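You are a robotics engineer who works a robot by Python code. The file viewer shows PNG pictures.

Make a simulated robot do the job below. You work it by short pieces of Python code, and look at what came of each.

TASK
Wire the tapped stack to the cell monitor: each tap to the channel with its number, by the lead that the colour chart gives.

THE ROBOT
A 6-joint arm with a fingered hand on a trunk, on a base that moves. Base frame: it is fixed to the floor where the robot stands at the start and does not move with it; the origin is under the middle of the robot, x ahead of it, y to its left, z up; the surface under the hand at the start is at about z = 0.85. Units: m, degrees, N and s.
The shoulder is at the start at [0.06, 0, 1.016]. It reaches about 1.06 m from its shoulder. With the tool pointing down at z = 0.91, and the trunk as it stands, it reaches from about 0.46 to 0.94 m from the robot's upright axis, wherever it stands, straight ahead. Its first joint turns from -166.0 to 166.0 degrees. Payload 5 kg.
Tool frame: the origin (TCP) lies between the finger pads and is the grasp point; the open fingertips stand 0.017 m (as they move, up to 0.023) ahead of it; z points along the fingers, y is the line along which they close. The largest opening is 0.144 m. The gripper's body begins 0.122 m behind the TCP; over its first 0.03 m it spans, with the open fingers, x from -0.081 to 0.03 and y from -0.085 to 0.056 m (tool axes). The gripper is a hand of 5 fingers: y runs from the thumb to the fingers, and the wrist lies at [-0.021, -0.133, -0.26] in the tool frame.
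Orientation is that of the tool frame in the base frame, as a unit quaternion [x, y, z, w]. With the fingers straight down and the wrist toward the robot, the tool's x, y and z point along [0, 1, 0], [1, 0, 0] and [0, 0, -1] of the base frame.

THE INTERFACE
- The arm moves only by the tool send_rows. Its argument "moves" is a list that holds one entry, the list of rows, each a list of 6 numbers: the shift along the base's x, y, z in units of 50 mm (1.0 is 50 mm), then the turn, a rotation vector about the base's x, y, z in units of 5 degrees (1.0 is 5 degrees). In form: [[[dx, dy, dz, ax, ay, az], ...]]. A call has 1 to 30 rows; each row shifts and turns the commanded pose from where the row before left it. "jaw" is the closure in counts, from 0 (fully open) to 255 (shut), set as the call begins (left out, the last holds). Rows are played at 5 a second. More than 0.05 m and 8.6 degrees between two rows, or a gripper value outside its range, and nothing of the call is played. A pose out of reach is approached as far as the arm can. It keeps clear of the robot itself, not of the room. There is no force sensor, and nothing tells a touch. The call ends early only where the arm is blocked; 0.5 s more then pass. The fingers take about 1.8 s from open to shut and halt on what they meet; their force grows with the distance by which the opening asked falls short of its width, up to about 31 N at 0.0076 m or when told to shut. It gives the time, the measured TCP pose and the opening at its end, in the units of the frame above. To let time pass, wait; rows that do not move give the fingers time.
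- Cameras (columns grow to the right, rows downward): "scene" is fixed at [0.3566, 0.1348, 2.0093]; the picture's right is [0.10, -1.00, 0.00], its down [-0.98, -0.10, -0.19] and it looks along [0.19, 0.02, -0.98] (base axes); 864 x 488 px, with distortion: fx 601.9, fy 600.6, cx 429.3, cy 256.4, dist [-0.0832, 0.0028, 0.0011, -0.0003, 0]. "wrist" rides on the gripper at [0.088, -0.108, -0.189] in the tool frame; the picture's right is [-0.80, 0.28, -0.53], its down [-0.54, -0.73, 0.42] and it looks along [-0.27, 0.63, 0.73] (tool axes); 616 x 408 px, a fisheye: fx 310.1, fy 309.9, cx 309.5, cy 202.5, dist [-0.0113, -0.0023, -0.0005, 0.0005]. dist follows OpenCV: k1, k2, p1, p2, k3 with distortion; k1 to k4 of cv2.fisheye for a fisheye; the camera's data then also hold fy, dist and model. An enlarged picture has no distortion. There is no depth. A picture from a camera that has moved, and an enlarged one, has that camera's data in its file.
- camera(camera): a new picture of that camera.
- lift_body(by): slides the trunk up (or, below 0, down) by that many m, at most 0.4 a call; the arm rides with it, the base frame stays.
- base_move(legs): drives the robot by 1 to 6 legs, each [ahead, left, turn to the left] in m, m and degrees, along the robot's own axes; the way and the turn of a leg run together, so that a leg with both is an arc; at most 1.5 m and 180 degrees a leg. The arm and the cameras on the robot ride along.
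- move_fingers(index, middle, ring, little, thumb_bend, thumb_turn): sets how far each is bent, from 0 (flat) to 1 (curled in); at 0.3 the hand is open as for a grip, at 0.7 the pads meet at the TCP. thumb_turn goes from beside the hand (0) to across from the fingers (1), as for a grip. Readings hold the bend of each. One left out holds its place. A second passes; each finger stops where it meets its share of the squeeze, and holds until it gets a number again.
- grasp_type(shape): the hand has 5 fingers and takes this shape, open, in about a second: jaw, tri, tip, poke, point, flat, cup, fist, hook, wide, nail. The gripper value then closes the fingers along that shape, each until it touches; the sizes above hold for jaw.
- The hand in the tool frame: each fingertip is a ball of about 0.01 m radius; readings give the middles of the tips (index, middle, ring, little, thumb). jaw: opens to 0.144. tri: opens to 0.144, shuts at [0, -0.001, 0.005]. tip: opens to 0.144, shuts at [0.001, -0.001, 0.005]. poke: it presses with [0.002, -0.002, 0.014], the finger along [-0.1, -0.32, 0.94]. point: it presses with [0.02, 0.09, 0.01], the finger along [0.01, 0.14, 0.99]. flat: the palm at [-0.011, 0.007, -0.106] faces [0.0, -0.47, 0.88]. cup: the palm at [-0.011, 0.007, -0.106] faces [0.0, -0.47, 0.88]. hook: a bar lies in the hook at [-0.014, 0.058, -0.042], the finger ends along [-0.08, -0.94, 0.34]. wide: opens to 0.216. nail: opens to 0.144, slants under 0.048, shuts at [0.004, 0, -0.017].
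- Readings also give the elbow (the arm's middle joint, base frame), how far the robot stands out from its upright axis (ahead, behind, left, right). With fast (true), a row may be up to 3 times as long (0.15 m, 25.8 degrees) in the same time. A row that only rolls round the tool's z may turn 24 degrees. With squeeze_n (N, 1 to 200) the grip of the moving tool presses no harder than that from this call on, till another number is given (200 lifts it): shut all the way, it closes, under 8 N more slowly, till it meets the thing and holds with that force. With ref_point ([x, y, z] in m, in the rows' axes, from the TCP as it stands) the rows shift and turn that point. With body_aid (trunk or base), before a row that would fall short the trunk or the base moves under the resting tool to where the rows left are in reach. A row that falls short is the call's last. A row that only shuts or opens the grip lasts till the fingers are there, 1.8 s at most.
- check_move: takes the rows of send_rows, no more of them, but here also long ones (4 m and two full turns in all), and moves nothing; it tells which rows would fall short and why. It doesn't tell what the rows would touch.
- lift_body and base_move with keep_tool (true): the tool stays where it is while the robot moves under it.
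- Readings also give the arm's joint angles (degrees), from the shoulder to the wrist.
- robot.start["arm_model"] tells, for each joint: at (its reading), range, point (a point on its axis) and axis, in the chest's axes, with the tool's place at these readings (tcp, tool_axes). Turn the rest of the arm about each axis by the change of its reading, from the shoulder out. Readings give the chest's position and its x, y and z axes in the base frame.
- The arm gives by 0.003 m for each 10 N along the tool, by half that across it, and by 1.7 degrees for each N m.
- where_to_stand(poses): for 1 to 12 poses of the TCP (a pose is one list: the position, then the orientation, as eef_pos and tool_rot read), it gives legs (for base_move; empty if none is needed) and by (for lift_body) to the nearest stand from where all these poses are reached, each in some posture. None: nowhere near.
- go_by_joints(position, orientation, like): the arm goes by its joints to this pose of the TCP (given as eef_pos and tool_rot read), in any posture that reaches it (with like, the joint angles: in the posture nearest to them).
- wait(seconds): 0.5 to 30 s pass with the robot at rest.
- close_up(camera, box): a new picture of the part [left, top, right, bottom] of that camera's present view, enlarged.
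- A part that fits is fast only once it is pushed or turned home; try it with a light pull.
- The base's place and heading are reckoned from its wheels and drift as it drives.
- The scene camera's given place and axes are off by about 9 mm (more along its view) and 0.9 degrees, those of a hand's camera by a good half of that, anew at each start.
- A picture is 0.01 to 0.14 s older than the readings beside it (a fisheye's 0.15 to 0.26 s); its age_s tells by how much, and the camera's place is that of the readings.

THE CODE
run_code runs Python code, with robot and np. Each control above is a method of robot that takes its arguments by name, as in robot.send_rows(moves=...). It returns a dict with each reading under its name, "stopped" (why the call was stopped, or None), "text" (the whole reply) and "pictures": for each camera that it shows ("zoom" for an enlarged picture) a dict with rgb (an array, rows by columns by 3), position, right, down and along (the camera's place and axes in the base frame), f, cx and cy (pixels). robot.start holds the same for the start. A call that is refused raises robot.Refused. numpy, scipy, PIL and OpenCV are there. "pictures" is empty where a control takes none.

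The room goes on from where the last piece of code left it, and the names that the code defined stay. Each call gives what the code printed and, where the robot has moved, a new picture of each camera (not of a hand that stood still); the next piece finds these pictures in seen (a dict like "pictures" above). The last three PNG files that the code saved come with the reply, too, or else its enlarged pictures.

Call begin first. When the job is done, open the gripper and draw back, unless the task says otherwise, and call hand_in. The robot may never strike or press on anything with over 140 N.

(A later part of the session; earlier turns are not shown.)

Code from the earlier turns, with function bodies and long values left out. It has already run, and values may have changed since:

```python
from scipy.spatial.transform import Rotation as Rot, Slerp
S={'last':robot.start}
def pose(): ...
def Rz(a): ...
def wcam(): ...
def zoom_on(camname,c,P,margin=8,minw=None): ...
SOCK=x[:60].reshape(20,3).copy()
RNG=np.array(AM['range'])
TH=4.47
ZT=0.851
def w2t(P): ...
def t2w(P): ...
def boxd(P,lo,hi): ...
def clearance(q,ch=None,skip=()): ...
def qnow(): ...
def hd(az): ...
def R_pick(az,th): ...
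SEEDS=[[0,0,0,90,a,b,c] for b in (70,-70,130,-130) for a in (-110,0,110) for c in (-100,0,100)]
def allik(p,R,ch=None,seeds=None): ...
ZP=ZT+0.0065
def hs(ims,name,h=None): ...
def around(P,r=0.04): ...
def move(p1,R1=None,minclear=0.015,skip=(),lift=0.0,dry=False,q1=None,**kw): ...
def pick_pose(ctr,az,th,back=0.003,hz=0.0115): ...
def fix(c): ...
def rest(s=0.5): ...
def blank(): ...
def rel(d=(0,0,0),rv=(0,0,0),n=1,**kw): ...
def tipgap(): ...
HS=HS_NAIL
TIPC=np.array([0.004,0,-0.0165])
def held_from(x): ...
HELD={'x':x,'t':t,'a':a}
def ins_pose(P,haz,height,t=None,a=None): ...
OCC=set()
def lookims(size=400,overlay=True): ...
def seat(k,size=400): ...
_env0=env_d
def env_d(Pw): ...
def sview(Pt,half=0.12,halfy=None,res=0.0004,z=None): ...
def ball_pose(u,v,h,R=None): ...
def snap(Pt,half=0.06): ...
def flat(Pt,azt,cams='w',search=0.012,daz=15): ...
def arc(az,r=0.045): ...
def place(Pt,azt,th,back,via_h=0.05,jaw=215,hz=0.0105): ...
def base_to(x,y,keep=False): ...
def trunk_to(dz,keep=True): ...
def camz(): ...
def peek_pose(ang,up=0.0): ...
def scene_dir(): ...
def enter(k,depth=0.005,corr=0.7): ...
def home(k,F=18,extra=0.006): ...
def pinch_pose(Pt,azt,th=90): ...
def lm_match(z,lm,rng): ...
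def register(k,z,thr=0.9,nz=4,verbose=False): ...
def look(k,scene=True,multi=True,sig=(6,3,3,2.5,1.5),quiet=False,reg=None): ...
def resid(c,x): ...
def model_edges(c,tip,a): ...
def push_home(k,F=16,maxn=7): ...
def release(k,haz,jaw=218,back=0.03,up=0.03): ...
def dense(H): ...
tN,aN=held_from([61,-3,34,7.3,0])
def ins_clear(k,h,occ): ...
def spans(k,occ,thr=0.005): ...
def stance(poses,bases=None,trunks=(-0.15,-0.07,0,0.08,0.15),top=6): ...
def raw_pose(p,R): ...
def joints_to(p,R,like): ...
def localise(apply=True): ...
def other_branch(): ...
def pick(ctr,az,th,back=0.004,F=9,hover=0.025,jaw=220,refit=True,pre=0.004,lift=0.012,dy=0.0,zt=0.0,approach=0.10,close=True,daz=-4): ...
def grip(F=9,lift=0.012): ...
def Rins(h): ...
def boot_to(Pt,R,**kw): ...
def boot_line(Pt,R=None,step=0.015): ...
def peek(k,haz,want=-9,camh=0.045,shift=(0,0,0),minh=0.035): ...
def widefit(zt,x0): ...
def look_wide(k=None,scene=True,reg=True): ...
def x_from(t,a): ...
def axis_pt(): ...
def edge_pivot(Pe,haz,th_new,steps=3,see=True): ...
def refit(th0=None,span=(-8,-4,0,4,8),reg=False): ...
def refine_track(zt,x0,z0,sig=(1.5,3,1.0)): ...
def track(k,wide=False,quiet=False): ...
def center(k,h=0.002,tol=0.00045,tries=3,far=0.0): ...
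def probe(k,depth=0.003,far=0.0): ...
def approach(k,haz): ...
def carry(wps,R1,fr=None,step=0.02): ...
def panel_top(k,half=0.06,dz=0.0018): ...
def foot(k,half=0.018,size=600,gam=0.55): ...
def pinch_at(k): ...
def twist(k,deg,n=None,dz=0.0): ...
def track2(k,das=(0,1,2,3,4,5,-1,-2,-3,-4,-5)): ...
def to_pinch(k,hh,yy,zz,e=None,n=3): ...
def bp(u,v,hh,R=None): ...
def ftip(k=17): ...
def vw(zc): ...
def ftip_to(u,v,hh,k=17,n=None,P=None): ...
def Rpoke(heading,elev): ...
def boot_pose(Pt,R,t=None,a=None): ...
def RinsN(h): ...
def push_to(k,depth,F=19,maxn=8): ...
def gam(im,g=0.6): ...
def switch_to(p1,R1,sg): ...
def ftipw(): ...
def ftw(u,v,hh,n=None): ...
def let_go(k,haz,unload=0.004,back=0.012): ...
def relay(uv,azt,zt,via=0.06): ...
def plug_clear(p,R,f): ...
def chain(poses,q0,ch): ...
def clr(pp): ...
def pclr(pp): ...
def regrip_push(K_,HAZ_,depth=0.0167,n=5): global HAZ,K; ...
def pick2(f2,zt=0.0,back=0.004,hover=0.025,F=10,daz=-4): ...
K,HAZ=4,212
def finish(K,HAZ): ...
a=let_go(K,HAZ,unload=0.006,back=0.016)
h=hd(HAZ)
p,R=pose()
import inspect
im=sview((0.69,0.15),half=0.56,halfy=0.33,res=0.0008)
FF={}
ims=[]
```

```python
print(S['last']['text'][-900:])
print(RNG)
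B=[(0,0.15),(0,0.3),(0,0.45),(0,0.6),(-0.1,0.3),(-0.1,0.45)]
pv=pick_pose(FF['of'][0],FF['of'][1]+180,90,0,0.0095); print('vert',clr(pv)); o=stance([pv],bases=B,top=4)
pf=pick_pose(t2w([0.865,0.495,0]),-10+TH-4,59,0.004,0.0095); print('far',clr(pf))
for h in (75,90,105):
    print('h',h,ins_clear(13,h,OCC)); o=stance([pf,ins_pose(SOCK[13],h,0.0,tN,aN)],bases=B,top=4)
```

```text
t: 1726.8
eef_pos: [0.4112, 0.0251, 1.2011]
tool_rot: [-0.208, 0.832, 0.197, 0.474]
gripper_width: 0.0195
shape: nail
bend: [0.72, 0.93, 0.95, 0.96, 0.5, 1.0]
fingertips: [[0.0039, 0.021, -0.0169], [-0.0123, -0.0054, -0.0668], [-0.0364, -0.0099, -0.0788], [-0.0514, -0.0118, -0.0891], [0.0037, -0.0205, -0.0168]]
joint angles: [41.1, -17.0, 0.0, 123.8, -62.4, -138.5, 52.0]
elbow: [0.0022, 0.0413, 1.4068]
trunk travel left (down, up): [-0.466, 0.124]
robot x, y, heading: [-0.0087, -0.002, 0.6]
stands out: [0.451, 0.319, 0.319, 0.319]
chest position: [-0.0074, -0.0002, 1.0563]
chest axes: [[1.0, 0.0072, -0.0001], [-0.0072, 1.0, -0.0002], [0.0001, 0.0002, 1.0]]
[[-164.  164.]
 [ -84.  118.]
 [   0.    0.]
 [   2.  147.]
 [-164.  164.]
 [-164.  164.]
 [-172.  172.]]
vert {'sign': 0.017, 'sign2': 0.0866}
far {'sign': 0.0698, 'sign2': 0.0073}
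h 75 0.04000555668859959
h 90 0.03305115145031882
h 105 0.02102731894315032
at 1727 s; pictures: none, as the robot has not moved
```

```python
B=[(0,0.0),(0,0.15),(0,0.3),(0,0.45),(0,0.6),(0,0.75)]
print('far'); o=stance([pf],bases=B,top=6,trunks=(-0.15,0,0.15))
for h in (75,100):
    print('h',h); o=stance([ins_pose(SOCK[13],h,0.0,tN,aN)],bases=B,top=6,trunks=(-0.15,0,0.15))
for b in [(0,0.3),(0,0.6)]:
    ch=(np.array([b[0],b[1],1.016]),np.eye(3))
    for q in allik(pf[0],pf[1],ch): print(b,np.round(q),clearance(q,ch,skip=list(range(20))))
print(SEEDS)
```

```text
far
h 75
(40, (0, 0.15), -0.15, [[-30, 45, 43, 149, -116, -121]])
(40, (0, 0.15), 0, [[-30, 46, 62, 144, -105, -108]])
(40, (0, 0.15), 0.15, [[-30, 56, 66, 140, -99, -98]])
(40, (0, 0.3), -0.15, [[-18, 30, 67, 139, -96, -127]])
(40, (0, 0.3), 0, [[-18, 35, 80, 132, -88, -112]])
(40, (0, 0.3), 0.15, [[-18, 47, 84, 125, -84, -98]])
h 100
(0, (0, 0.0), -0.15, [[-41, 39, 52, 140, -96, -132]])
(0, (0, 0.0), 0, [[-41, 42, 68, 132, -88, -117]])
(0, (0, 0.0), 0.15, [[-41, 53, 72, 126, -83, -104]])
(30, (0, 0.0), -0.15, [[-41, 39, 52, -98, 96, -10]])
(30, (0, 0.0), 0, [[-41, 42, 68, -99, 88, 11]])
(30, (0, 0.0), 0.15, [[-41, 53, 72, -102, 83, 28]])
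(0, 0.3) [-33.  74.   0.  24. -82. 110. 111.] (0.0021, 'sign2', 26)
(0, 0.6) [-10.  45.   0.  76. -75.  70. 132.] (0.0022, 'sign2', 26)
(0, 0.6) [-10.  45.   0.  77. 144. -69. -10.] (0.0024, 'sign2', 26)
[[0, 0, 0, 90, -110, 70, -100], [0, 0, 0, 90, -110, 70, 0], [0, 0, 0, 90, -110, 70, 100], [0, 0, 0, 90, 0, 70, -100], [0, 0, 0, 90, 0, 70, 0], [0, 0, 0, 90, 0, 70, 100], [0, 0, 0, 90, 110, 70, -100], [0, 0, 0, 90, 110, 70, 0], [0, 0, 0, 90, 110, 70, 100], [0, 0, 0, 90, -110, -70, -100], [0, 0, 0, 90, -110, -70, 0], [0, 0, 0, 90, -110, -70, 100], [0, 0, 0, 90, 0, -70, -100], [0, 0, 0, 90, 0, -70, 0], [0, 0, 0, 90, 0, -70, 100], [0, 0, 0, 90, 110, -70, -100], [0, 0, 0, 90, 110, -70, 0], [0, 0, 0, 90, 110, -70, 100], [0, 0, 0, 90, -110, 130, -100], [0, 0, 0, 90, -110, 130, 0], [0, 0, 0, 90, -110, 130, 100], [0, 0, 0, 90, 0, 130, -100], [0, 0, 0, 90, 0, 130, 0], [0, 0, 0, 90, 0, 130, 100], [0, 0, 0, 90, 110, 130, -100], [0, 0, 0, 90, 110, 130, 0], [0, 0, 0, 90, 110, 130, 100], [0, 0, 0, 90, -110, -130, -100], [0, 0, 0, 90, -110, -130, 0], [0, 0, 0, 90, -110, -130, 100], [0, 0, 0, 90, 0, -130, -100], [0, 0, 0, 90, 0, -130, 0], [0, 0, 0, 90, 0, -130, 100], [0, 0, 0, 90, 110, -130, -100], [0, 0, 0, 90, 110, -130, 0], [0, 0, 0, 90, 110, -130, 100]]
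at 1727 s; pictures: none, as the robot has not moved
```

```python
r=robot.camera(camera='scene'); a=r['pictures']['scene']['rgb']
z=robot.close_up(camera='scene',box=[0,30,290,250])['pictures']['zoom']['rgb']
hs([a,z],'a.png',488)
print(np.round(HS,3))
```

```text
[[ 0.004  0.02  -0.016  0.01 ]
 [ 0.005  0.044 -0.022  0.011]
 [ 0.008  0.058 -0.052  0.012]
 [ 0.012  0.054 -0.08   0.012]
 [ 0.018  0.048 -0.11   0.015]
 [ 0.003 -0.02  -0.017  0.01 ]
 [ 0.003 -0.048 -0.026  0.012]
 [ 0.006 -0.06  -0.072  0.015]
 [ 0.008 -0.046 -0.1    0.024]
 [ 0.008 -0.036 -0.13   0.024]
 [-0.012  0.036 -0.045  0.011]
 [-0.012  0.006 -0.045  0.01 ]
 [-0.037  0.034 -0.051  0.011]
 [-0.036  0.002 -0.056  0.01 ]
 [-0.06   0.026 -0.062  0.011]
 [-0.055  0.    -0.066  0.01 ]
 [-0.062  0.025 -0.11   0.018]
 [-0.03   0.04  -0.11   0.02 ]
 [-0.05  -0.01  -0.15   0.03 ]
 [ 0.     0.    -0.15   0.03 ]
 [-0.021 -0.05  -0.165  0.04 ]
 [-0.021 -0.08  -0.19   0.045]
 [-0.021 -0.105 -0.225  0.045]
 [-0.021 -0.133 -0.26   0.05 ]
 [ 0.093 -0.117 -0.21   0.022]
 [ 0.05  -0.105 -0.2    0.012]]
at 1727 s; pictures: a.png
```

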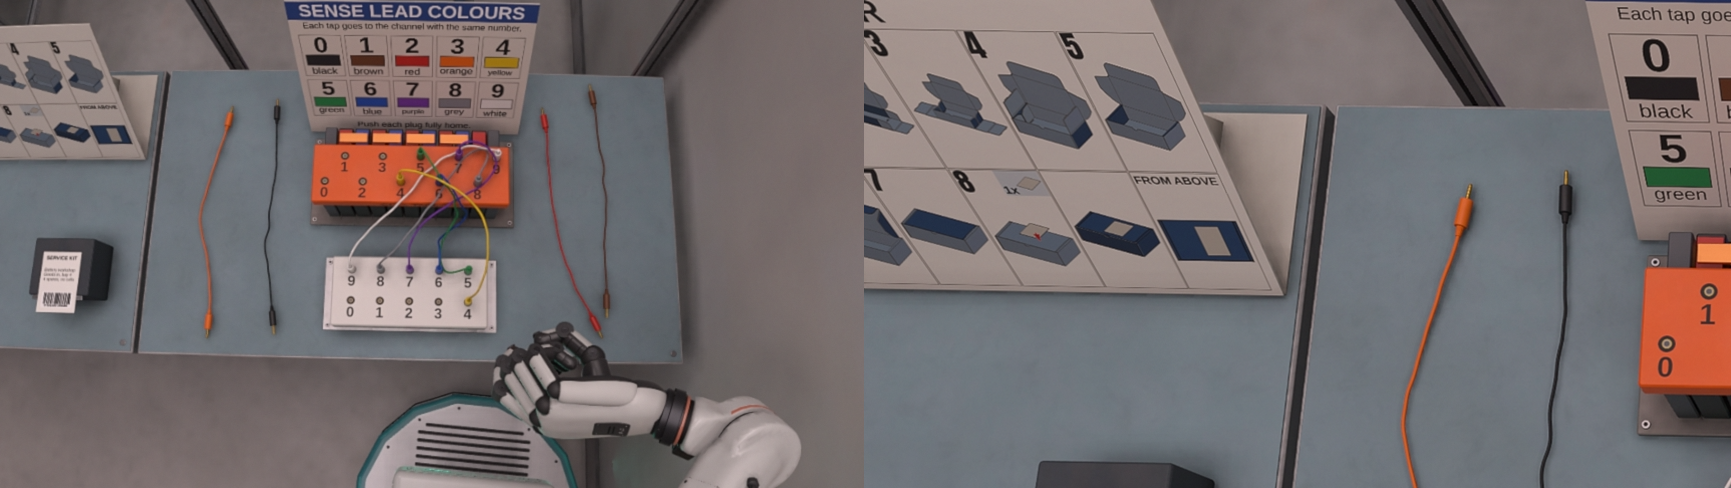

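```python
zz=fix(robot.close_up(camera='scene',box=[0,0,200,180])['pictures']['zoom'])
print(zz['rgb'].shape)
hs([zz['rgb']],'a.png',zz['rgb'].shape[0])
```

```text
(486, 864, 3)
at 1727 s; pictures: a.png
```

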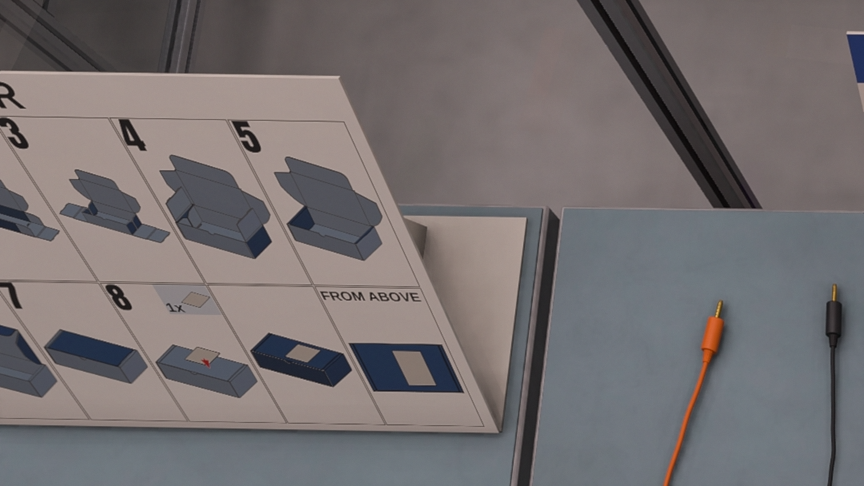

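```python
def rayT(c,px,py):
    d=np.array(c['along'])+np.array(c['right'])*(px-c['cx'])/c['f']+np.array(c['down'])*(py-c['cy'])/c['f']
    o=w2t(np.array(c['position'])); return o,w2t(np.array(c['position'])+d)-o
o,d=rayT(zz,499,431); P0=o+d*(ZT+0.004-o[2])/d[2]; print('bottom corner',P0)
o,d=rayT(zz,526,218); P2=o+d*(ZT+0.004-o[2])/d[2]; print('base far corner',P2)
o,d=rayT(zz,338,76); P1=o+d*(P0[1]-o[1])/d[1]; print('top corner',P1)
```

```text
bottom corner [0.7872 0.7017 0.855 ]
base far corner [0.9766 0.7006 0.855 ]
top corner [0.9372 0.7017 1.1155]
at 1727 s; pictures: none, as the robot has not moved
```

```python
_env00=_env0
def _env0(Pw):
    out=_env00(Pw); P=w2t(Pw); n=np.array([-0.26,0,0.15]); n/=np.linalg.norm(n)
    out['sign2']=np.maximum(boxd(P,(0.783,0.697,0.8),(1.0,1.2,1.125)),(P-np.array([0.783,0,0.855]))@n)
    return out
f=FF['of']; pp=pick_pose(f[0],f[1]-4,59,0.004,0.0095); print(clr(pp))
B=[(0,0.3),(0,0.45),(0,0.6),(0,0.75)]
print('far'); o=stance([pp],bases=B,top=6,trunks=(-0.15,-0.07,0,0.15))
for h in (75,90,105):
    print('h',h); o=stance([pp,ins_pose(SOCK[13],h,0.0,tN,aN)],bases=B,top=5,trunks=(-0.15,-0.07,0,0.15))
```

```text
{'sign2': 0.0214}
far
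(40, (0, 0.45), 0, [[-25, 55, 58, 156, -87, -3]])
(40, (0, 0.45), 0.15, [[-25, 69, 56, 149, -78, 3]])
(40, (0, 0.6), -0.15, [[-13, 38, 67, 155, -83, -19]])
(40, (0, 0.6), -0.07, [[-13, 41, 73, 150, -76, -14]])
(40, (0, 0.6), 0, [[-13, 46, 75, 145, -71, -10]])
(40, (0, 0.6), 0.15, [[-13, 60, 72, 136, -63, 0]])
h 75
(189, (0, 0.6), 0.15, [[-13, 60, 72, 136, -63, 0], [10, 44, 89, 96, -58, -104]])
(190, (0, 0.45), 0.15, [[-25, 69, 56, 149, -78, 3], [-4, 43, 91, 110, -71, -100]])
(191, (0, 0.75), 0.15, [[0, 58, 78, 124, -52, -6], [23, 50, 78, 87, -45, -112]])
(204, (0, 0.75), 0, [[0, 43, 80, 137, -58, -19], [23, 38, 75, 106, -43, -137]])
(205, (0, 0.45), 0, [[-25, 55, 58, 156, -87, -3], [-4, 30, 88, 120, -72, -118]])
h 90
(219, (0, 0.6), 0.15, [[-13, 60, 72, 136, -63, 0], [14, 37, 101, 69, -45, -94]])
(221, (0, 0.45), 0.15, [[-25, 69, 56, 149, -78, 3], [-2, 35, 104, 88, -57, -95]])
(223, (0, 0.45), 0.15, [[-25, 69, 55, -75, 78, 139], [-2, 35, 104, -123, 57, 54]])
(228, (0, 0.45), -0.15, [[-25, 49, 48, -79, 101, 108], [-2, 14, 89, -89, 57, 5]])
(228, (0, 0.45), 0, [[-25, 55, 58, -75, 87, 126], [-2, 21, 101, -106, 54, 32]])
h 105
(239, (0, 0.45), 0.15, [[-25, 69, 55, -75, 78, 139], [3, 30, 114, -145, 47, 71]])
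(249, (0, 0.45), 0.15, [[-25, 69, 56, 149, -78, 3], [3, 30, 114, 59, -47, -84]])
(251, (0, 0.6), 0.15, [[-13, 60, 72, 136, -63, 0], [20, 33, 108, 33, -37, -75]])
(261, (0, 0.45), 0, [[-25, 55, 58, -75, 87, 126], [3, 14, 111, -119, 35, 47]])
(262, (0, 0.45), -0.15, [[-25, 49, 48, -79, 101, 108], [3, 6, 99, -83, 34, 6]])
at 1727 s; pictures: none, as the robot has not moved
```

```python
for P,az in [((0.605,0.49),118),((0.58,0.48),124),((0.55,0.46),130),((0.65,0.50),108),((0.58,0.48),150)]:
    p2=pick_pose(t2w([P[0],P[1],0]),az+TH-4,59,0.004,0.0095); print(P,az,clr(p2),pclr(p2))
p2=pick_pose(t2w([0.60,0.49,0]),120+TH-4,59,0.004,0.0095)
B=[(0,0.45),(-0.1,0.45),(0,0.3),(-0.1,0.3),(-0.1,0.15)]
o=stance([p2],bases=B,top=6)
for h in (130,150,170):
    print(h,ins_clear(3,h,OCC)); o=stance([p2,ins_pose(SOCK[3],h,0.0,tN,aN)],bases=B,top=4)
```

```text
(0.605, 0.49) 118 {'mon': 0.0712, 'stack': 0.0252} (0.0646, 'plug9')
(0.58, 0.48) 124 {'mon': 0.0656, 'stack': 0.0272} (0.0535, 'plug9')
(0.55, 0.46) 130 {'mon': 0.0557, 'stack': 0.0319} (0.0378, 'plug9')
(0.65, 0.5) 108 {'mon': 0.0817, 'stack': 0.0261} (0.0792, 'plug9')
(0.58, 0.48) 150 {'mon': 0.0795, 'stack': 0.0006} (0.082, 'plug9')
(40, (0, 0.45), -0.15, [[14, 9, 108, -106, -75, 142]])
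(40, (0, 0.45), -0.07, [[14, 15, 113, -104, -67, 130]])
(40, (0, 0.45), 0, [[14, 22, 115, -100, -62, 118]])
(40, (0, 0.45), 0.08, [[14, 31, 115, -94, -58, 106]])
(40, (0, 0.45), 0.15, [[14, 41, 113, -89, -55, 95]])
(40, (-0.1, 0.45), -0.15, [[11, 24, 88, -107, -77, 149]])
130 0.01481357476513034
(222, (0, 0.45), -0.15, [[14, 9, 108, -106, -75, 142], [52, -18, 135, -79, -47, 15]])
(270, (-0.1, 0.45), 0.08, [[11, 42, 95, -99, -60, 118], [40, 21, 133, -27, -56, -36]])
(271, (-0.1, 0.45), -0.15, [[11, 24, 88, -107, -77, 149], [40, -6, 125, -74, -35, 9]])
(274, (-0.1, 0.45), 0.15, [[11, 50, 93, -95, -57, 110], [40, 33, 131, -20, -65, -41]])
150 0.02612786729779424
(191, (0, 0.45), -0.15, [[14, 9, 108, -106, -75, 142], [61, -7, 125, -80, -78, 20]])
(201, (0, 0.45), -0.07, [[14, 15, 113, -104, -67, 130], [62, 0, 130, -75, -76, 6]])
(208, (0, 0.45), 0, [[14, 22, 115, -100, -62, 118], [62, 9, 133, -70, -75, -7]])
(209, (-0.1, 0.45), -0.15, [[11, 24, 88, -107, -77, 149], [50, 2, 115, -80, -66, 19]])
170 0.009817882463301383
(195, (0, 0.45), 0.15, [[14, 41, 113, -89, -55, 95], [64, 39, 116, -79, -88, -17]])
(201, (0, 0.45), 0.08, [[14, 31, 115, -94, -58, 106], [64, 29, 118, -80, -90, -9]])
(206, (-0.1, 0.45), -0.15, [[11, 24, 88, -107, -77, 149], [54, 14, 100, -80, -93, 26]])
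(207, (0, 0.45), 0, [[14, 22, 115, -100, -62, 118], [64, 20, 118, -80, -94, 3]])
at 1727 s; pictures: none, as the robot has not moved
```

```python
print(move(np.array([0.58,0.15,1.28]),pose()[1],dry=True))
move(np.array([0.58,0.15,1.28]),pose()[1]); rest()
base_to(0,0.45); trunk_to(0.0,keep=True)
print(qnow(),pose()[0])
switch_to(np.array([0.62,0.50,1.28]),pp[1],1); rest()
print(qnow(),pose()[0])
hs([robot.camera(camera='scene')['pictures']['scene']['rgb']],'a.png')
```

```text
{'n': 9, 'clear': (0.1094, 'wall', 26), 'margin': 24.9, 'q6': 103.0, 'end': [12, -4, 101, -75, -103, 51]}
base [-0.001  0.448  1.056]
[  12.6   -3.8    0.    94.9  -74.  -105.6   57.1] [0.5793 0.6017 1.2803]
[  12.6   -3.8    0.    94.9  -74.  -105.6   57.1] [array([-25.2872,   7.0367,   0.    ,  70.5065, -88.6001, 120.6435,  83.7031])]
sweep (0.1847, 'back', 1)
joints [-25.3, 6.9, 0.0, 70.7, -88.7, 120.3, 83.8]
[-25.3   6.9   0.   70.7 -88.7 120.3  83.8] [0.6204 0.5004 1.2803]
at 1742 s; pictures: scene, wrist, a.png
```

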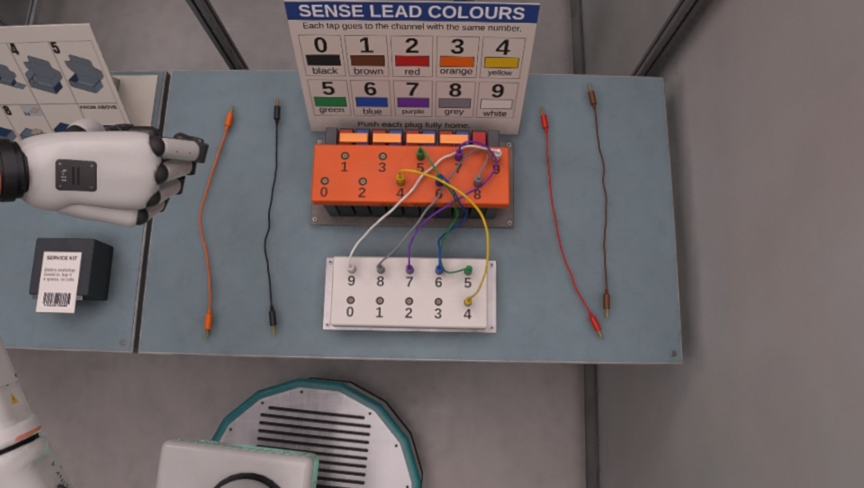

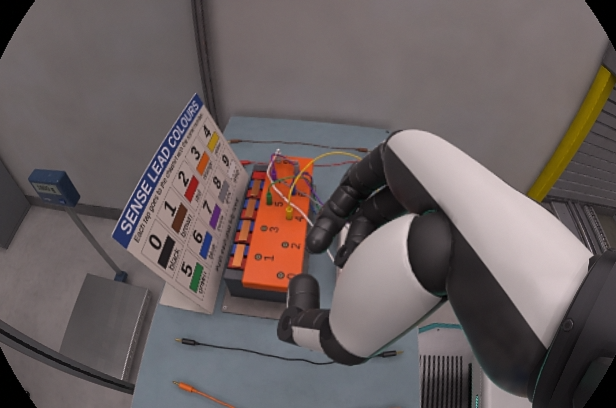

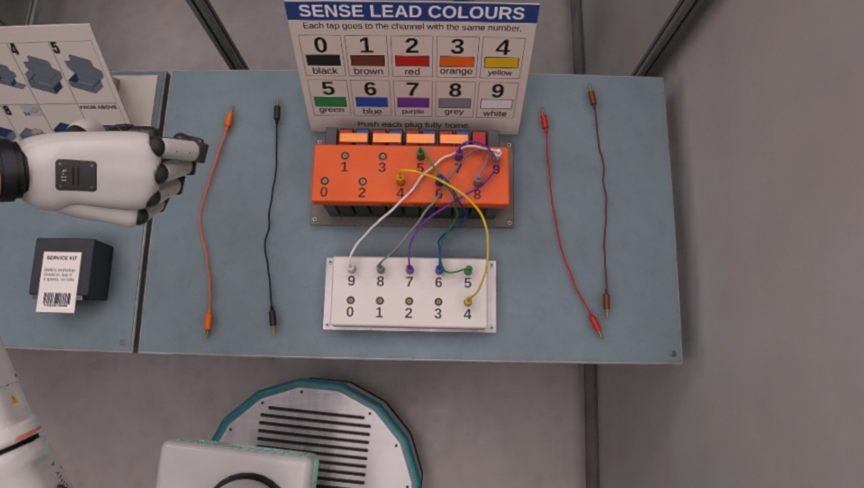

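```python
R=Rz(-20)*pp[1]
print(move(np.array([0.47,0.45,1.16]),R,dry=True)); move(np.array([0.47,0.45,1.16]),R); rest()
localise(False); blank()
```

```text
{'n': 8, 'clear': (0.2636, 'stack', 5), 'margin': 36.1, 'q6': 121.0, 'end': [-29, -10, 106, -89, 128, 109]}
localise n 8 shift mm [ 1.  -0.8  0.3] deg [ 0.02  0.01 -0.11] rms 0.28
at 1745 s; pictures: scene, wrist, z.png
```

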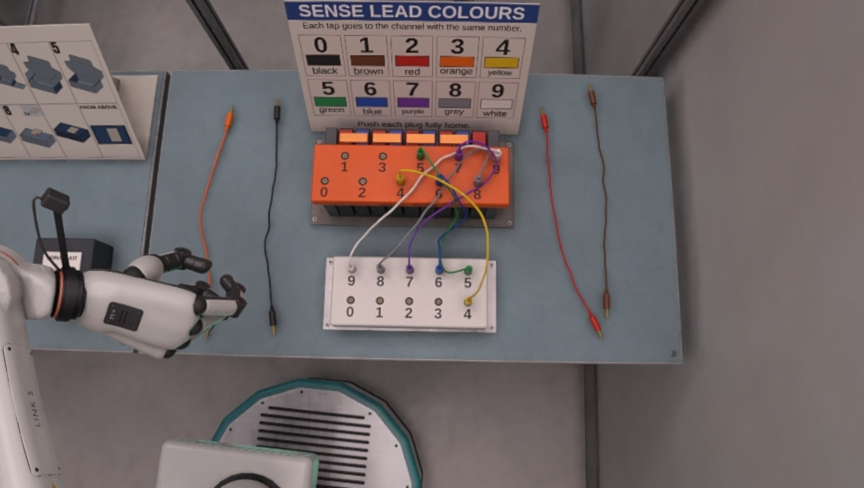

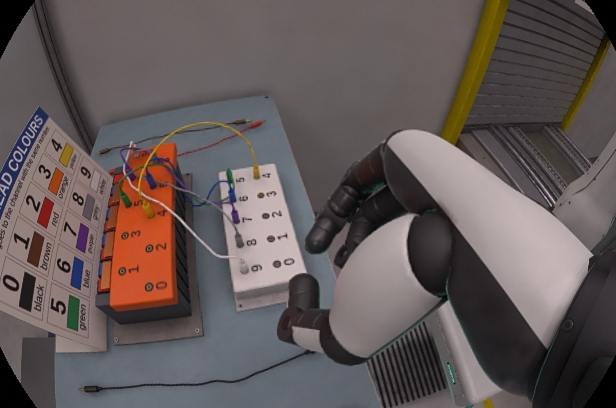

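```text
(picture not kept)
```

```python
localise()
ch=(np.array(S['last']['chest position']),np.array(S['last']['chest axes']).T)
HELD['x']=np.array([58,-4,35.5,7,0.]); HELD['t'],HELD['a']=held_from(HELD['x'])
K,HAZ=13,88
R0=pp[1]; R1=Rins(HAZ); Rm=Slerp([0,1],Rot.concatenate([R0,R1]))
WP=[(0.84,0.53,0.93),(0.83,0.47,1.05),(0.79,0.33,1.09),(0.75,0.205,1.08)]; FR=[0,0.35,0.75,1]
poses=[(pp[0]+[0,0,0.1],R0),(pp[0],R0)]+[boot_pose(P,Rm(f_),HELD['t'],HELD['a']) for P,f_ in zip(WP,FR)]+[ins_pose(SOCK[K],HAZ,-0.017)]
chain(poses,qnow(),ch)
move(pp[0]+[-0.03,-0.03,0.10],pp[1]); move(pp[0]+[0,0,0.03],pp[1],minclear=0.005); rest()
f2=flat(w2t(FF['of'][0])[:2],FF['of'][1]-TH,'w'); hs([f2[3]],'a.png',300)
```

```text
localise n 8 shift mm [ 1.  -0.8  0.3] deg [ 0.02  0.01 -0.11] rms 0.27
   {'n': 18, 'clear': (0.0611, 'sign2', 24), 'margin': 39.9, 'q6': 95.5, 'end': [-25, 50, 53, -77, 96, 115]}
   {'n': 4, 'clear': (0.007, 'table', 12), 'margin': 45.4, 'q6': 86.9, 'end': [-25, 56, 58, -75, 87, 127]}
   {'n': 4, 'clear': (0.0233, 'sign2', 24), 'margin': 46.9, 'q6': 87.9, 'end': [-25, 49, 59, -76, 92, 120]}
   {'n': 9, 'clear': (0.0559, 'sign2', 24), 'margin': 49.8, 'q6': 93.2, 'end': [-23, 45, 52, -88, 101, 66]}
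   {'n': 10, 'clear': (0.0717, 'sign', 2), 'margin': 52.7, 'q6': 77.8, 'end': [-14, 29, 78, -92, 78, 36]}
   {'n': 7, 'clear': (0.0886, 'stack', 2), 'margin': 49.9, 'q6': 54.4, 'end': [-2, 19, 97, -97, 54, 24]}
   {'n': 3, 'clear': (0.0257, 'stack', 2), 'margin': 46.3, 'q6': 53.4, 'end': [-2, 23, 101, -104, 53, 35]}
flat w [0.8697 0.5336] az_t -8.5 score 8.8
at 1750 s; pictures: scene, wrist, a.png
```

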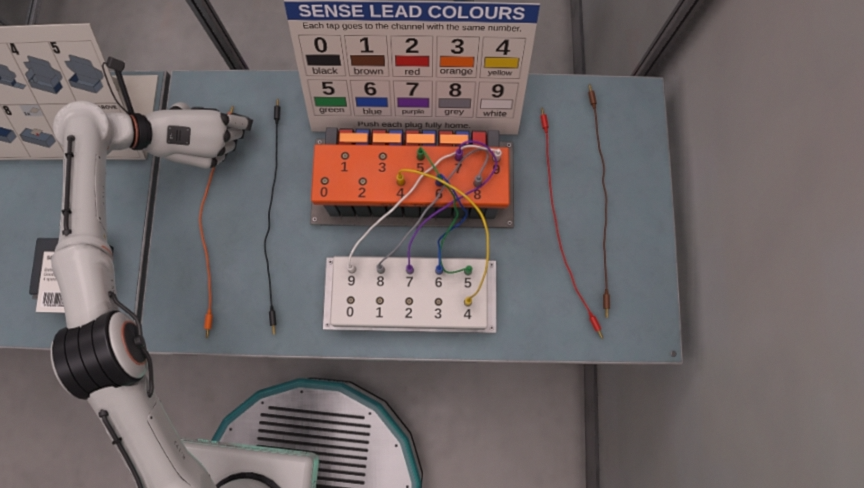

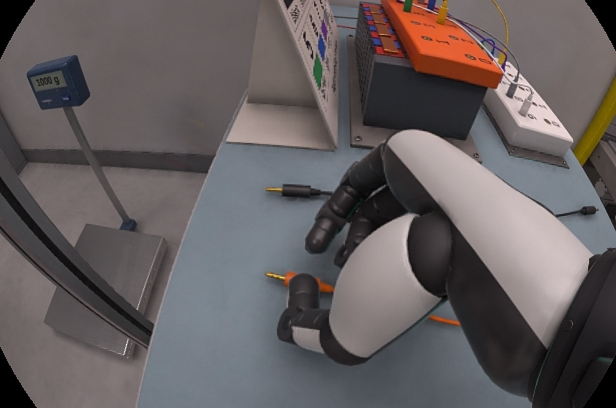

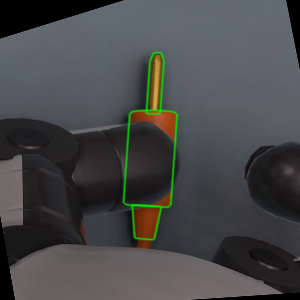

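```python
ok,ims=pick2(f2,F=10); print(ok,HELD['x']); hs(ims,'a.png',330)
```

```text
down [-0.2 -0.9  0.7]
moved along,across mm [1.7 1.6] daz 0.0 score 11.7
grip gap 26.8 27.2 z [ 0.3  0.1 11.3]
look lm []  d [0. 0. 0.] held [57.7 -4.9 38.8  7.4 -1.8] [65.] gap 27.2
True [57.6574 -4.9351 38.7813  7.3693 -1.8467]
at 1757 s; pictures: scene, wrist, a.png
```

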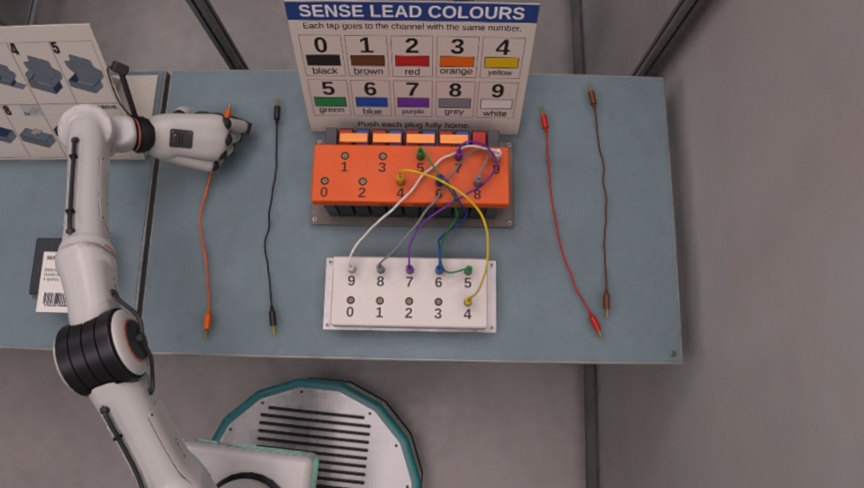

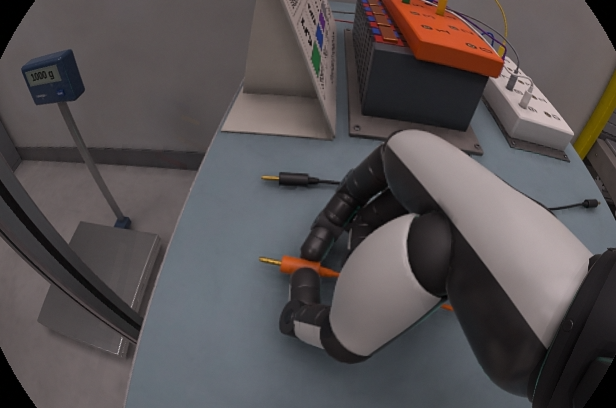

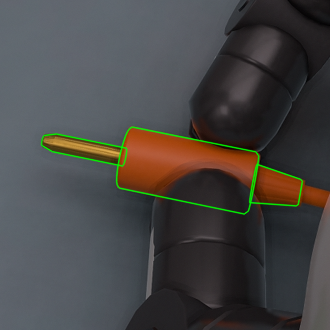

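```python
carry(WP,Rins(HAZ),fr=FR,step=0.03); rest()
im=refit(); print(tipgap()); hs([im,sview((0.65,0.42),half=0.25,halfy=0.25,res=0.0008)],'a.png',500)
```

```text
refit [([60.6, -1.9, 38.9, 8.9, -2.0], 65), ([59.6, -1.3, 38.5, 6.4, -3.3], 58), ([59.6, -1.3, 38.5, 6.4, -3.3], 58), ([52.3, 2.3, 41.2, 7.0, -2.9], 45)]
26.9
at 1768 s; pictures: scene, wrist, a.png
```

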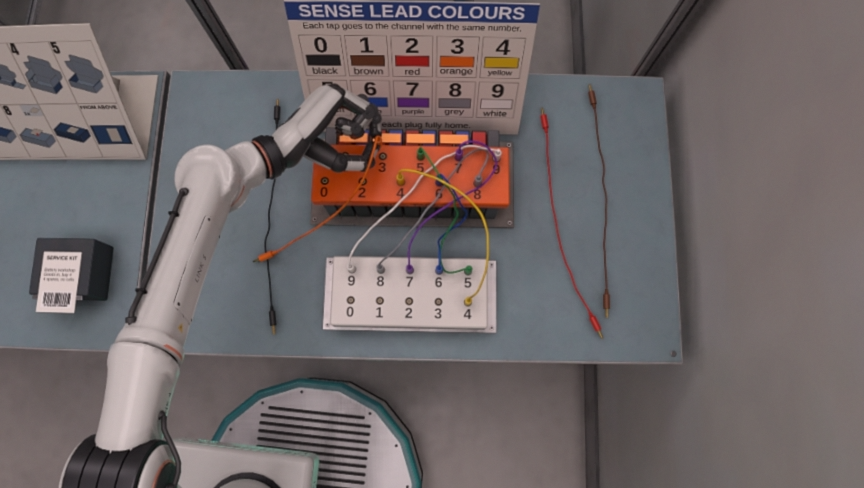

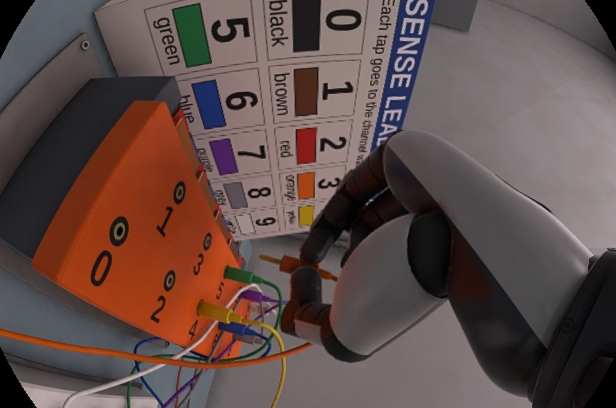

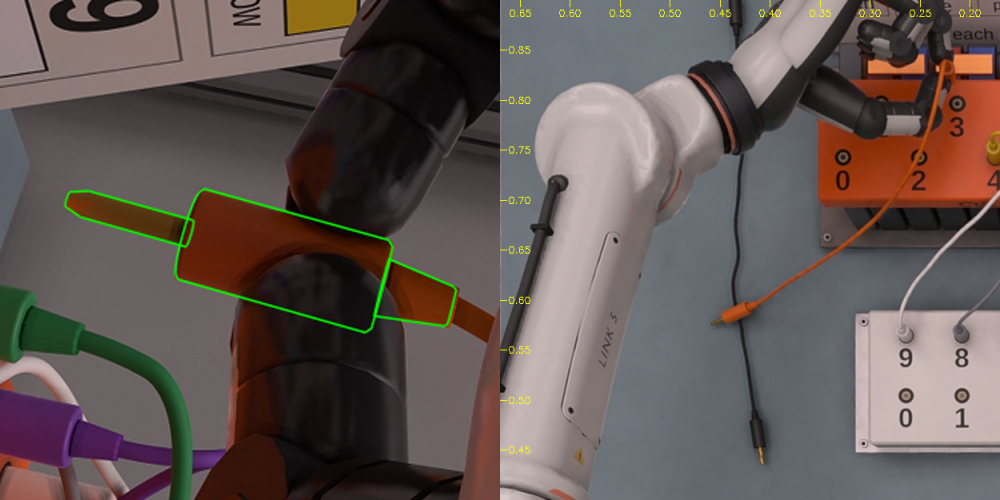

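```python
ims=peek(K,HAZ,want=-9-0.8*max(0,60-HELD['x'][0]),camh=0.04); hs(ims,'a.png',360); print(HELD['x'])
```

```text
peek ang -2 up 0 [ -8.9 -19.5]
look lm [9] [0.06 0.1  0.05] d [0.  0.1 0. ] held [61.9 -2.3 38.5  7.5 -2.8] [58. 32.] gap 26.9
[([61.9, -2.3, 38.5, 7.5, -2.8], 121), ([61.9, -2.3, 38.5, 7.5, -2.8], 121), ([61.7, -2.3, 38.5, 7.5, -2.8], 121), ([61.7, -2.3, 38.5, 7.5, -2.8], 121)]
[61.8661 -2.3296 38.4834  7.5342 -2.8357]
at 1769 s; pictures: scene, wrist, a.png
```

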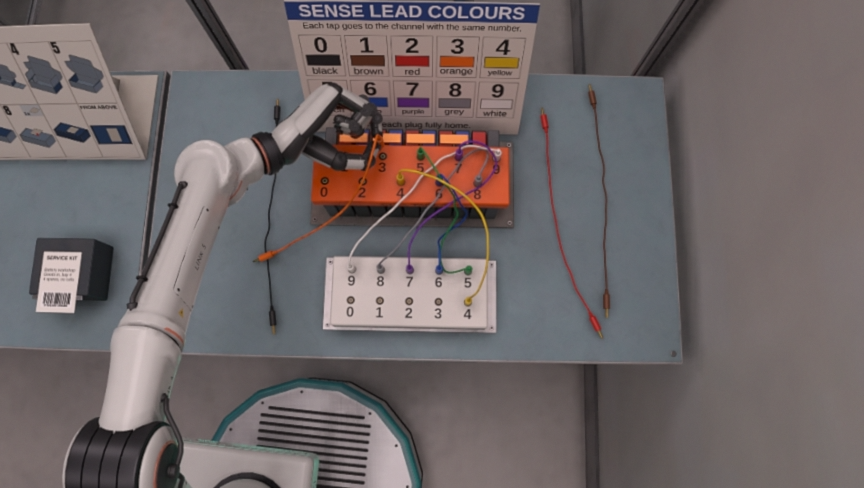

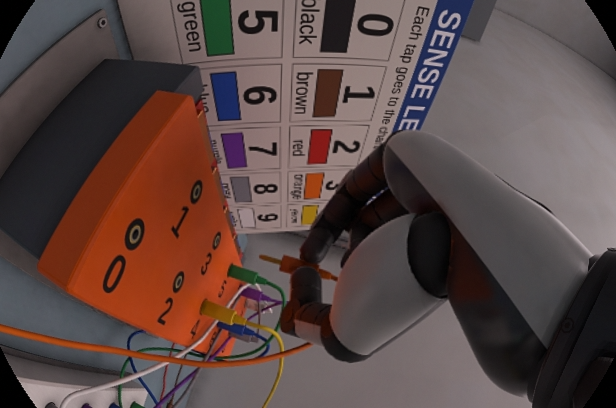

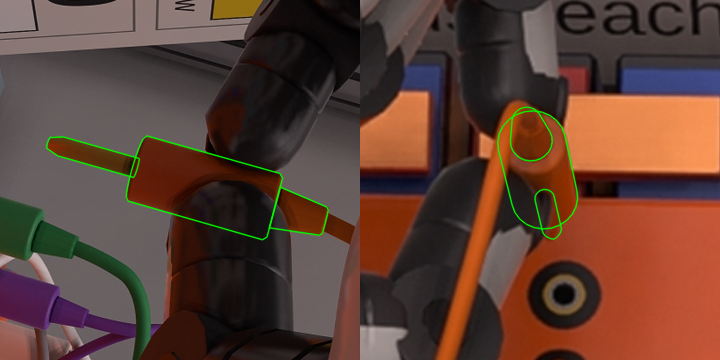

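```python
approach(K,HAZ); print(center(K)); hs(lookims(360)[:1]+[foot(K,half=0.04)],'a.png',360)
```

```text
track lm [7] 0.12 held [61.2 -2.6 38.6  7.5 -2.8] [58.] gap 26.9 | far,left,z [ 2.5 -2.1 13.3] tilt [-0.4 -1. ]
track lm [5] 0.17 held [61.2 -2.6 38.6  7.5 -2.8] [55.] gap 26.9 | far,left,z [-0.5  0.3  2.6] tilt [-0.5 -0.4]
track lm [5] 0.16 held [61.2 -2.6 38.7  7.5 -2.8] [55.] gap 26.9 | far,left,z [0.1 0.2 1.7] tilt [-0.6 -0.4]
True
at 1773 s; pictures: scene, wrist, a.png
```

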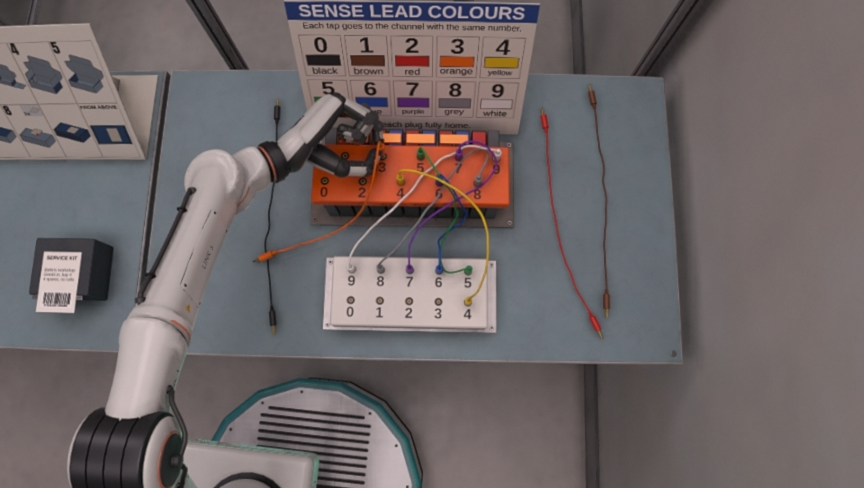

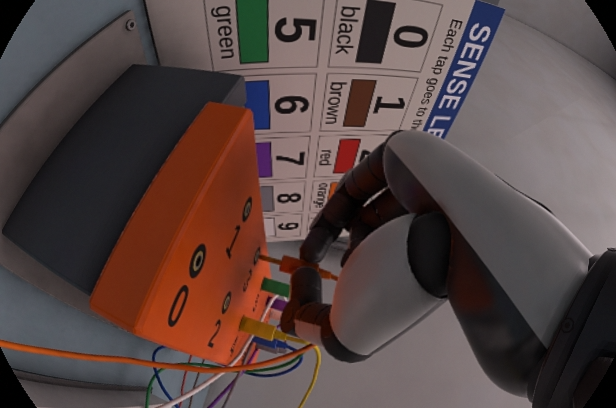

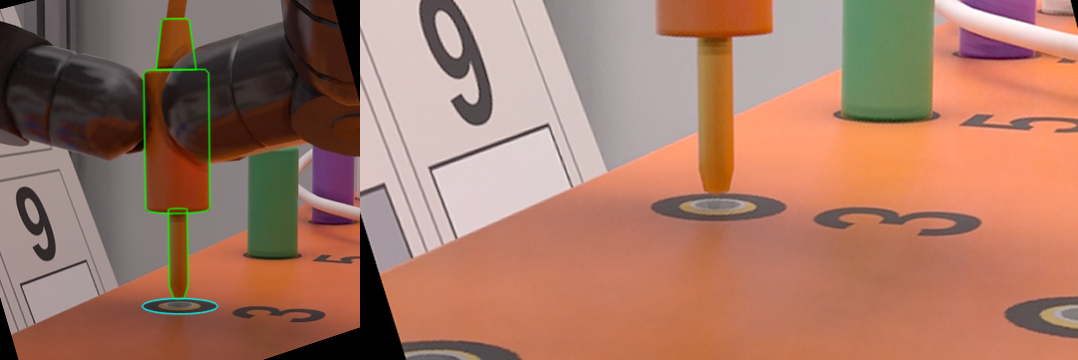

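```python
ok,ims=finish(K,HAZ); print(ok); hs(ims,'a.png',330)
```

```text
track lm [4] 0.2 held [60.2 -3.1 38.7  7.5 -2.7] [47.] gap 26.9 | far,left,z [ 0.5 -0.1 -2.5] tilt [-1.1 -1.5]
probe True
track lm [4] 0.2 held [58.5 -3.8 38.5  7.5 -2.6] [42.] gap 26.3 | far,left,z [ 0.4 -0.1 -6.2] tilt [-1.9 -3.1]
track lm [4] 0.43 held [59.  -3.6 38.1  7.5 -2.8] [35.] gap 25.7 | far,left,z [ 0.9 -0.4 -9.9] tilt [-1.6 -2.6]
track lm [6] 0.33 held [59.5 -3.4 37.9  7.5 -2.8] [33.] gap 25.7 | far,left,z [  0.2  -0.1 -11.4] tilt [-1.3 -2.1]
track lm [6] 0.11 held [59.6 -3.3 37.7  7.5 -2.8] [31.] gap 25.7 | far,left,z [  0.5  -0.1 -12.7] tilt [-1.1 -1.9]
track lm [6] 0.13 held [59.4 -3.4 37.1  7.5 -2.9] [30.] gap 25.9 | far,left,z [  0.5  -0.2 -13.4] tilt [-1.1 -2.1]
track lm [5] 0.1 held [60.  -3.2 36.7  7.5 -3. ] [22.] gap 25.9 | far,left,z [  0.2  -0.2 -16.4] tilt [-0.7 -1.6]
track lm [5] 0.15 held [60.1 -3.1 36.6  7.5 -3. ] [23.] gap 25.9 | far,left,z [  0.6  -0.1 -18.5] tilt [-0.6 -1.4]
track lm [4] 0.11 held [60.2 -3.1 32.6  7.5 -3.2] [27.] gap 26.8 | far,left,z [ -0.1  -0.2 -18.2] tilt [-0.6 -1.4]
True
at 1785 s; pictures: scene, wrist, a.png
```

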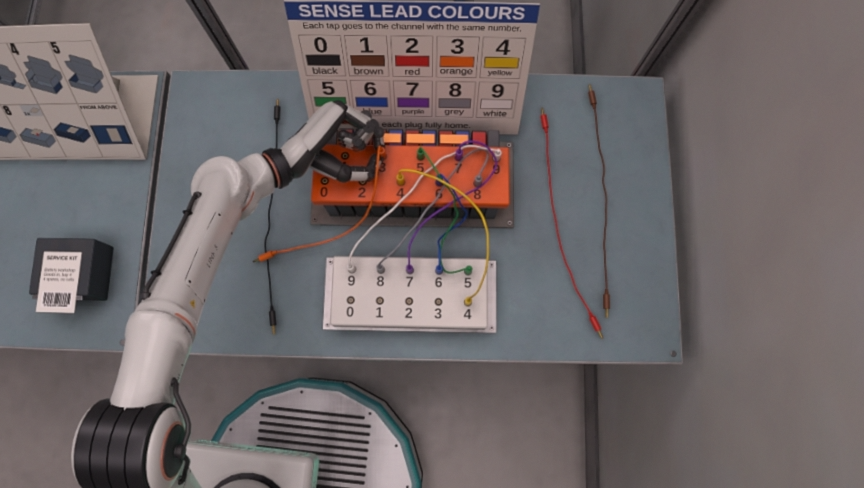

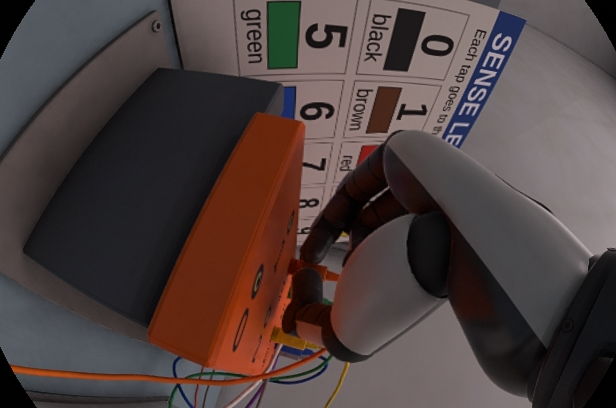

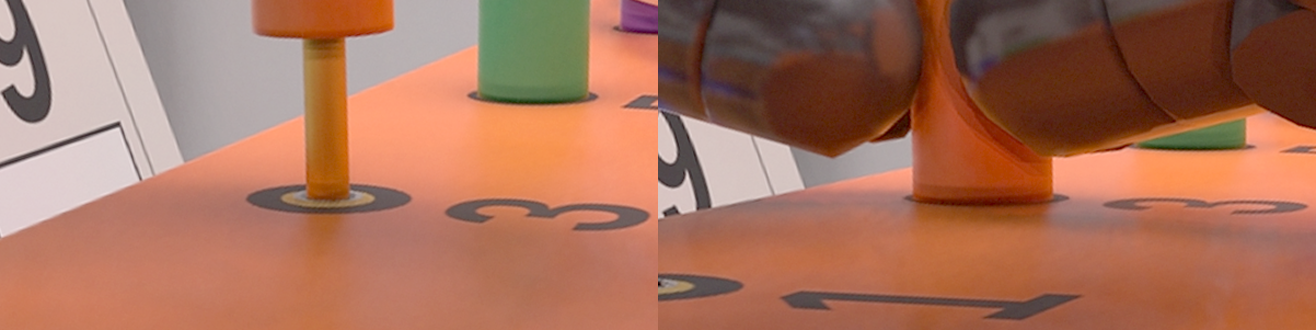

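```python
ims=let_go(K,HAZ,unload=0.005,back=0.016); hs(ims,'a.png',300); print(OCC)
```

```text
seat view 13 [7, 7] [-0.2 -0.4  0.5]
{4, 5, 6, 7, 8, 9, 13, 14, 15, 16, 17, 18, 19}
at 1790 s; pictures: scene, wrist, a.png
```

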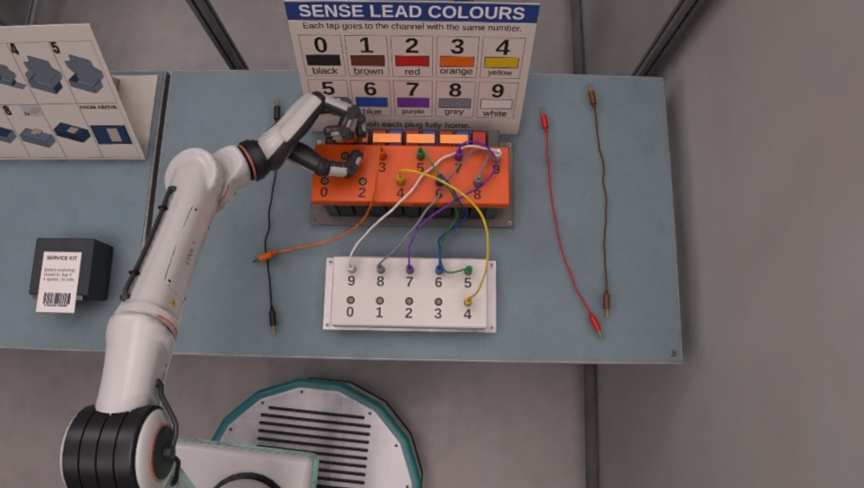

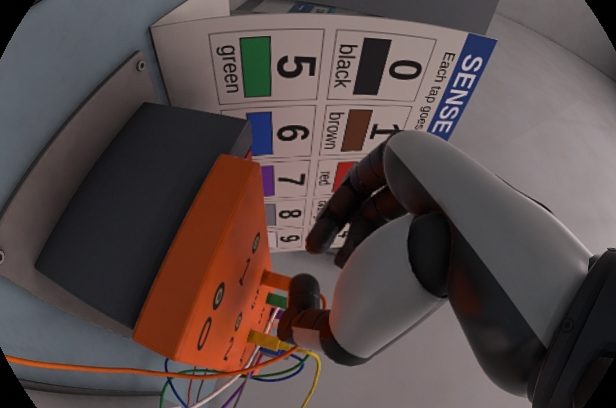

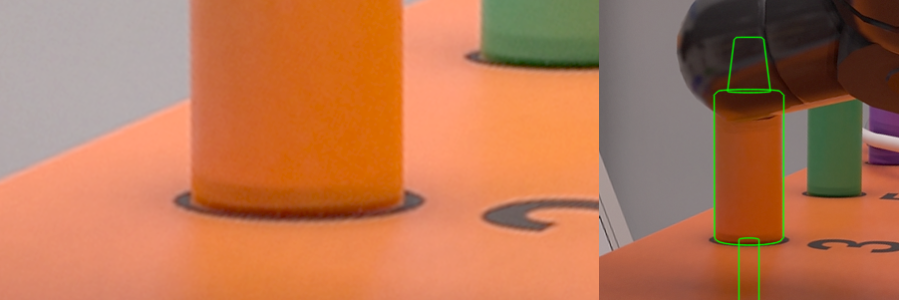

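```python
rel([0,0.02,0.06],n=3); rest()
R=R_pick(60,59); p=t2w([0.66,0.40,1.10]); print(move(p,R,dry=True)); move(p,R); rest()
f=flat((0.587,0.436),112,'s'); fw=flat((0.587,0.436),112,'w')
hs([snap((0.59,0.43),0.07),f[3],fw[3]],'a.png',400)
```

```text
{'n': 20, 'clear': (0.0772, 'plug13', 0), 'margin': 32.4, 'q6': 36.4, 'end': [10, -11, 115, 10, 36, 9]}
flat s [0.5865 0.4333] az_t 115.0 score 4.8
flat w [0.5859 0.4335] az_t 110.5 score 11.6
at 1797 s; pictures: scene, wrist, a.png
```

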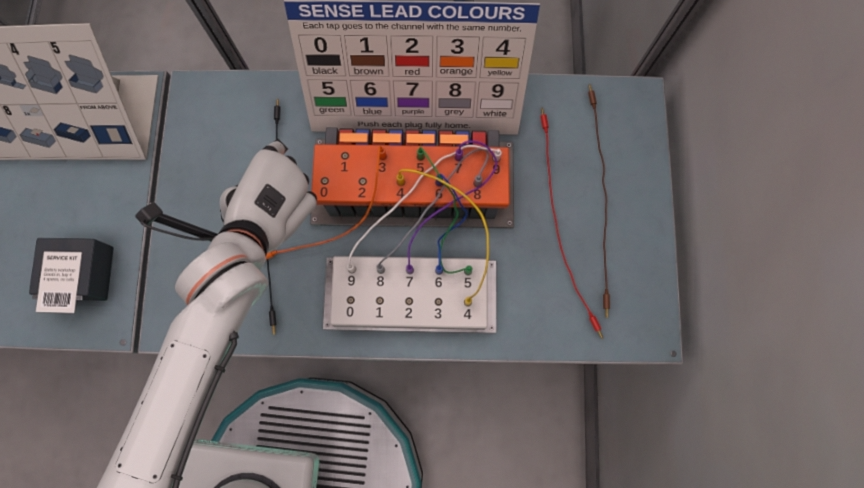

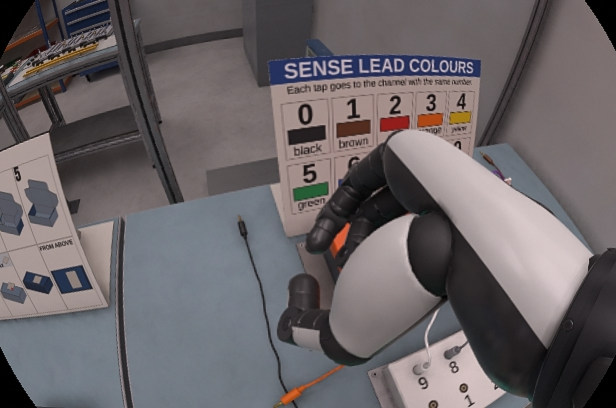

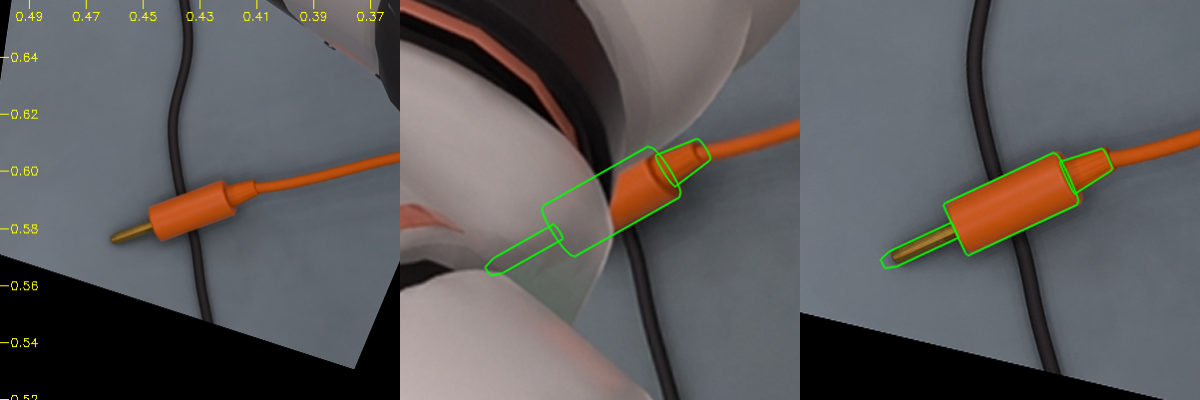

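```python
print(TIPC, ZP-ZT)
R=R_pick(40,59); p=t2w([0.60,0.45,0.98]); print(move(p,R,dry=True)); move(p,R); rest()
P=t2w([0.586,0.4335,ZP]); zw=fix(zoom_on('wrist',fix(wcam()),around(P),3,103)); hs([zw['rgb']],'a.png',408)
```

```text
[ 0.004   0.     -0.0165] 0.00649999999999995
{'n': 6, 'clear': (0.0833, 'stack', 2), 'margin': 9.3, 'q6': 23.9, 'end': [-10, -17, 138, -58, 27, 105]}
at 1800 s; pictures: scene, wrist, a.png
```

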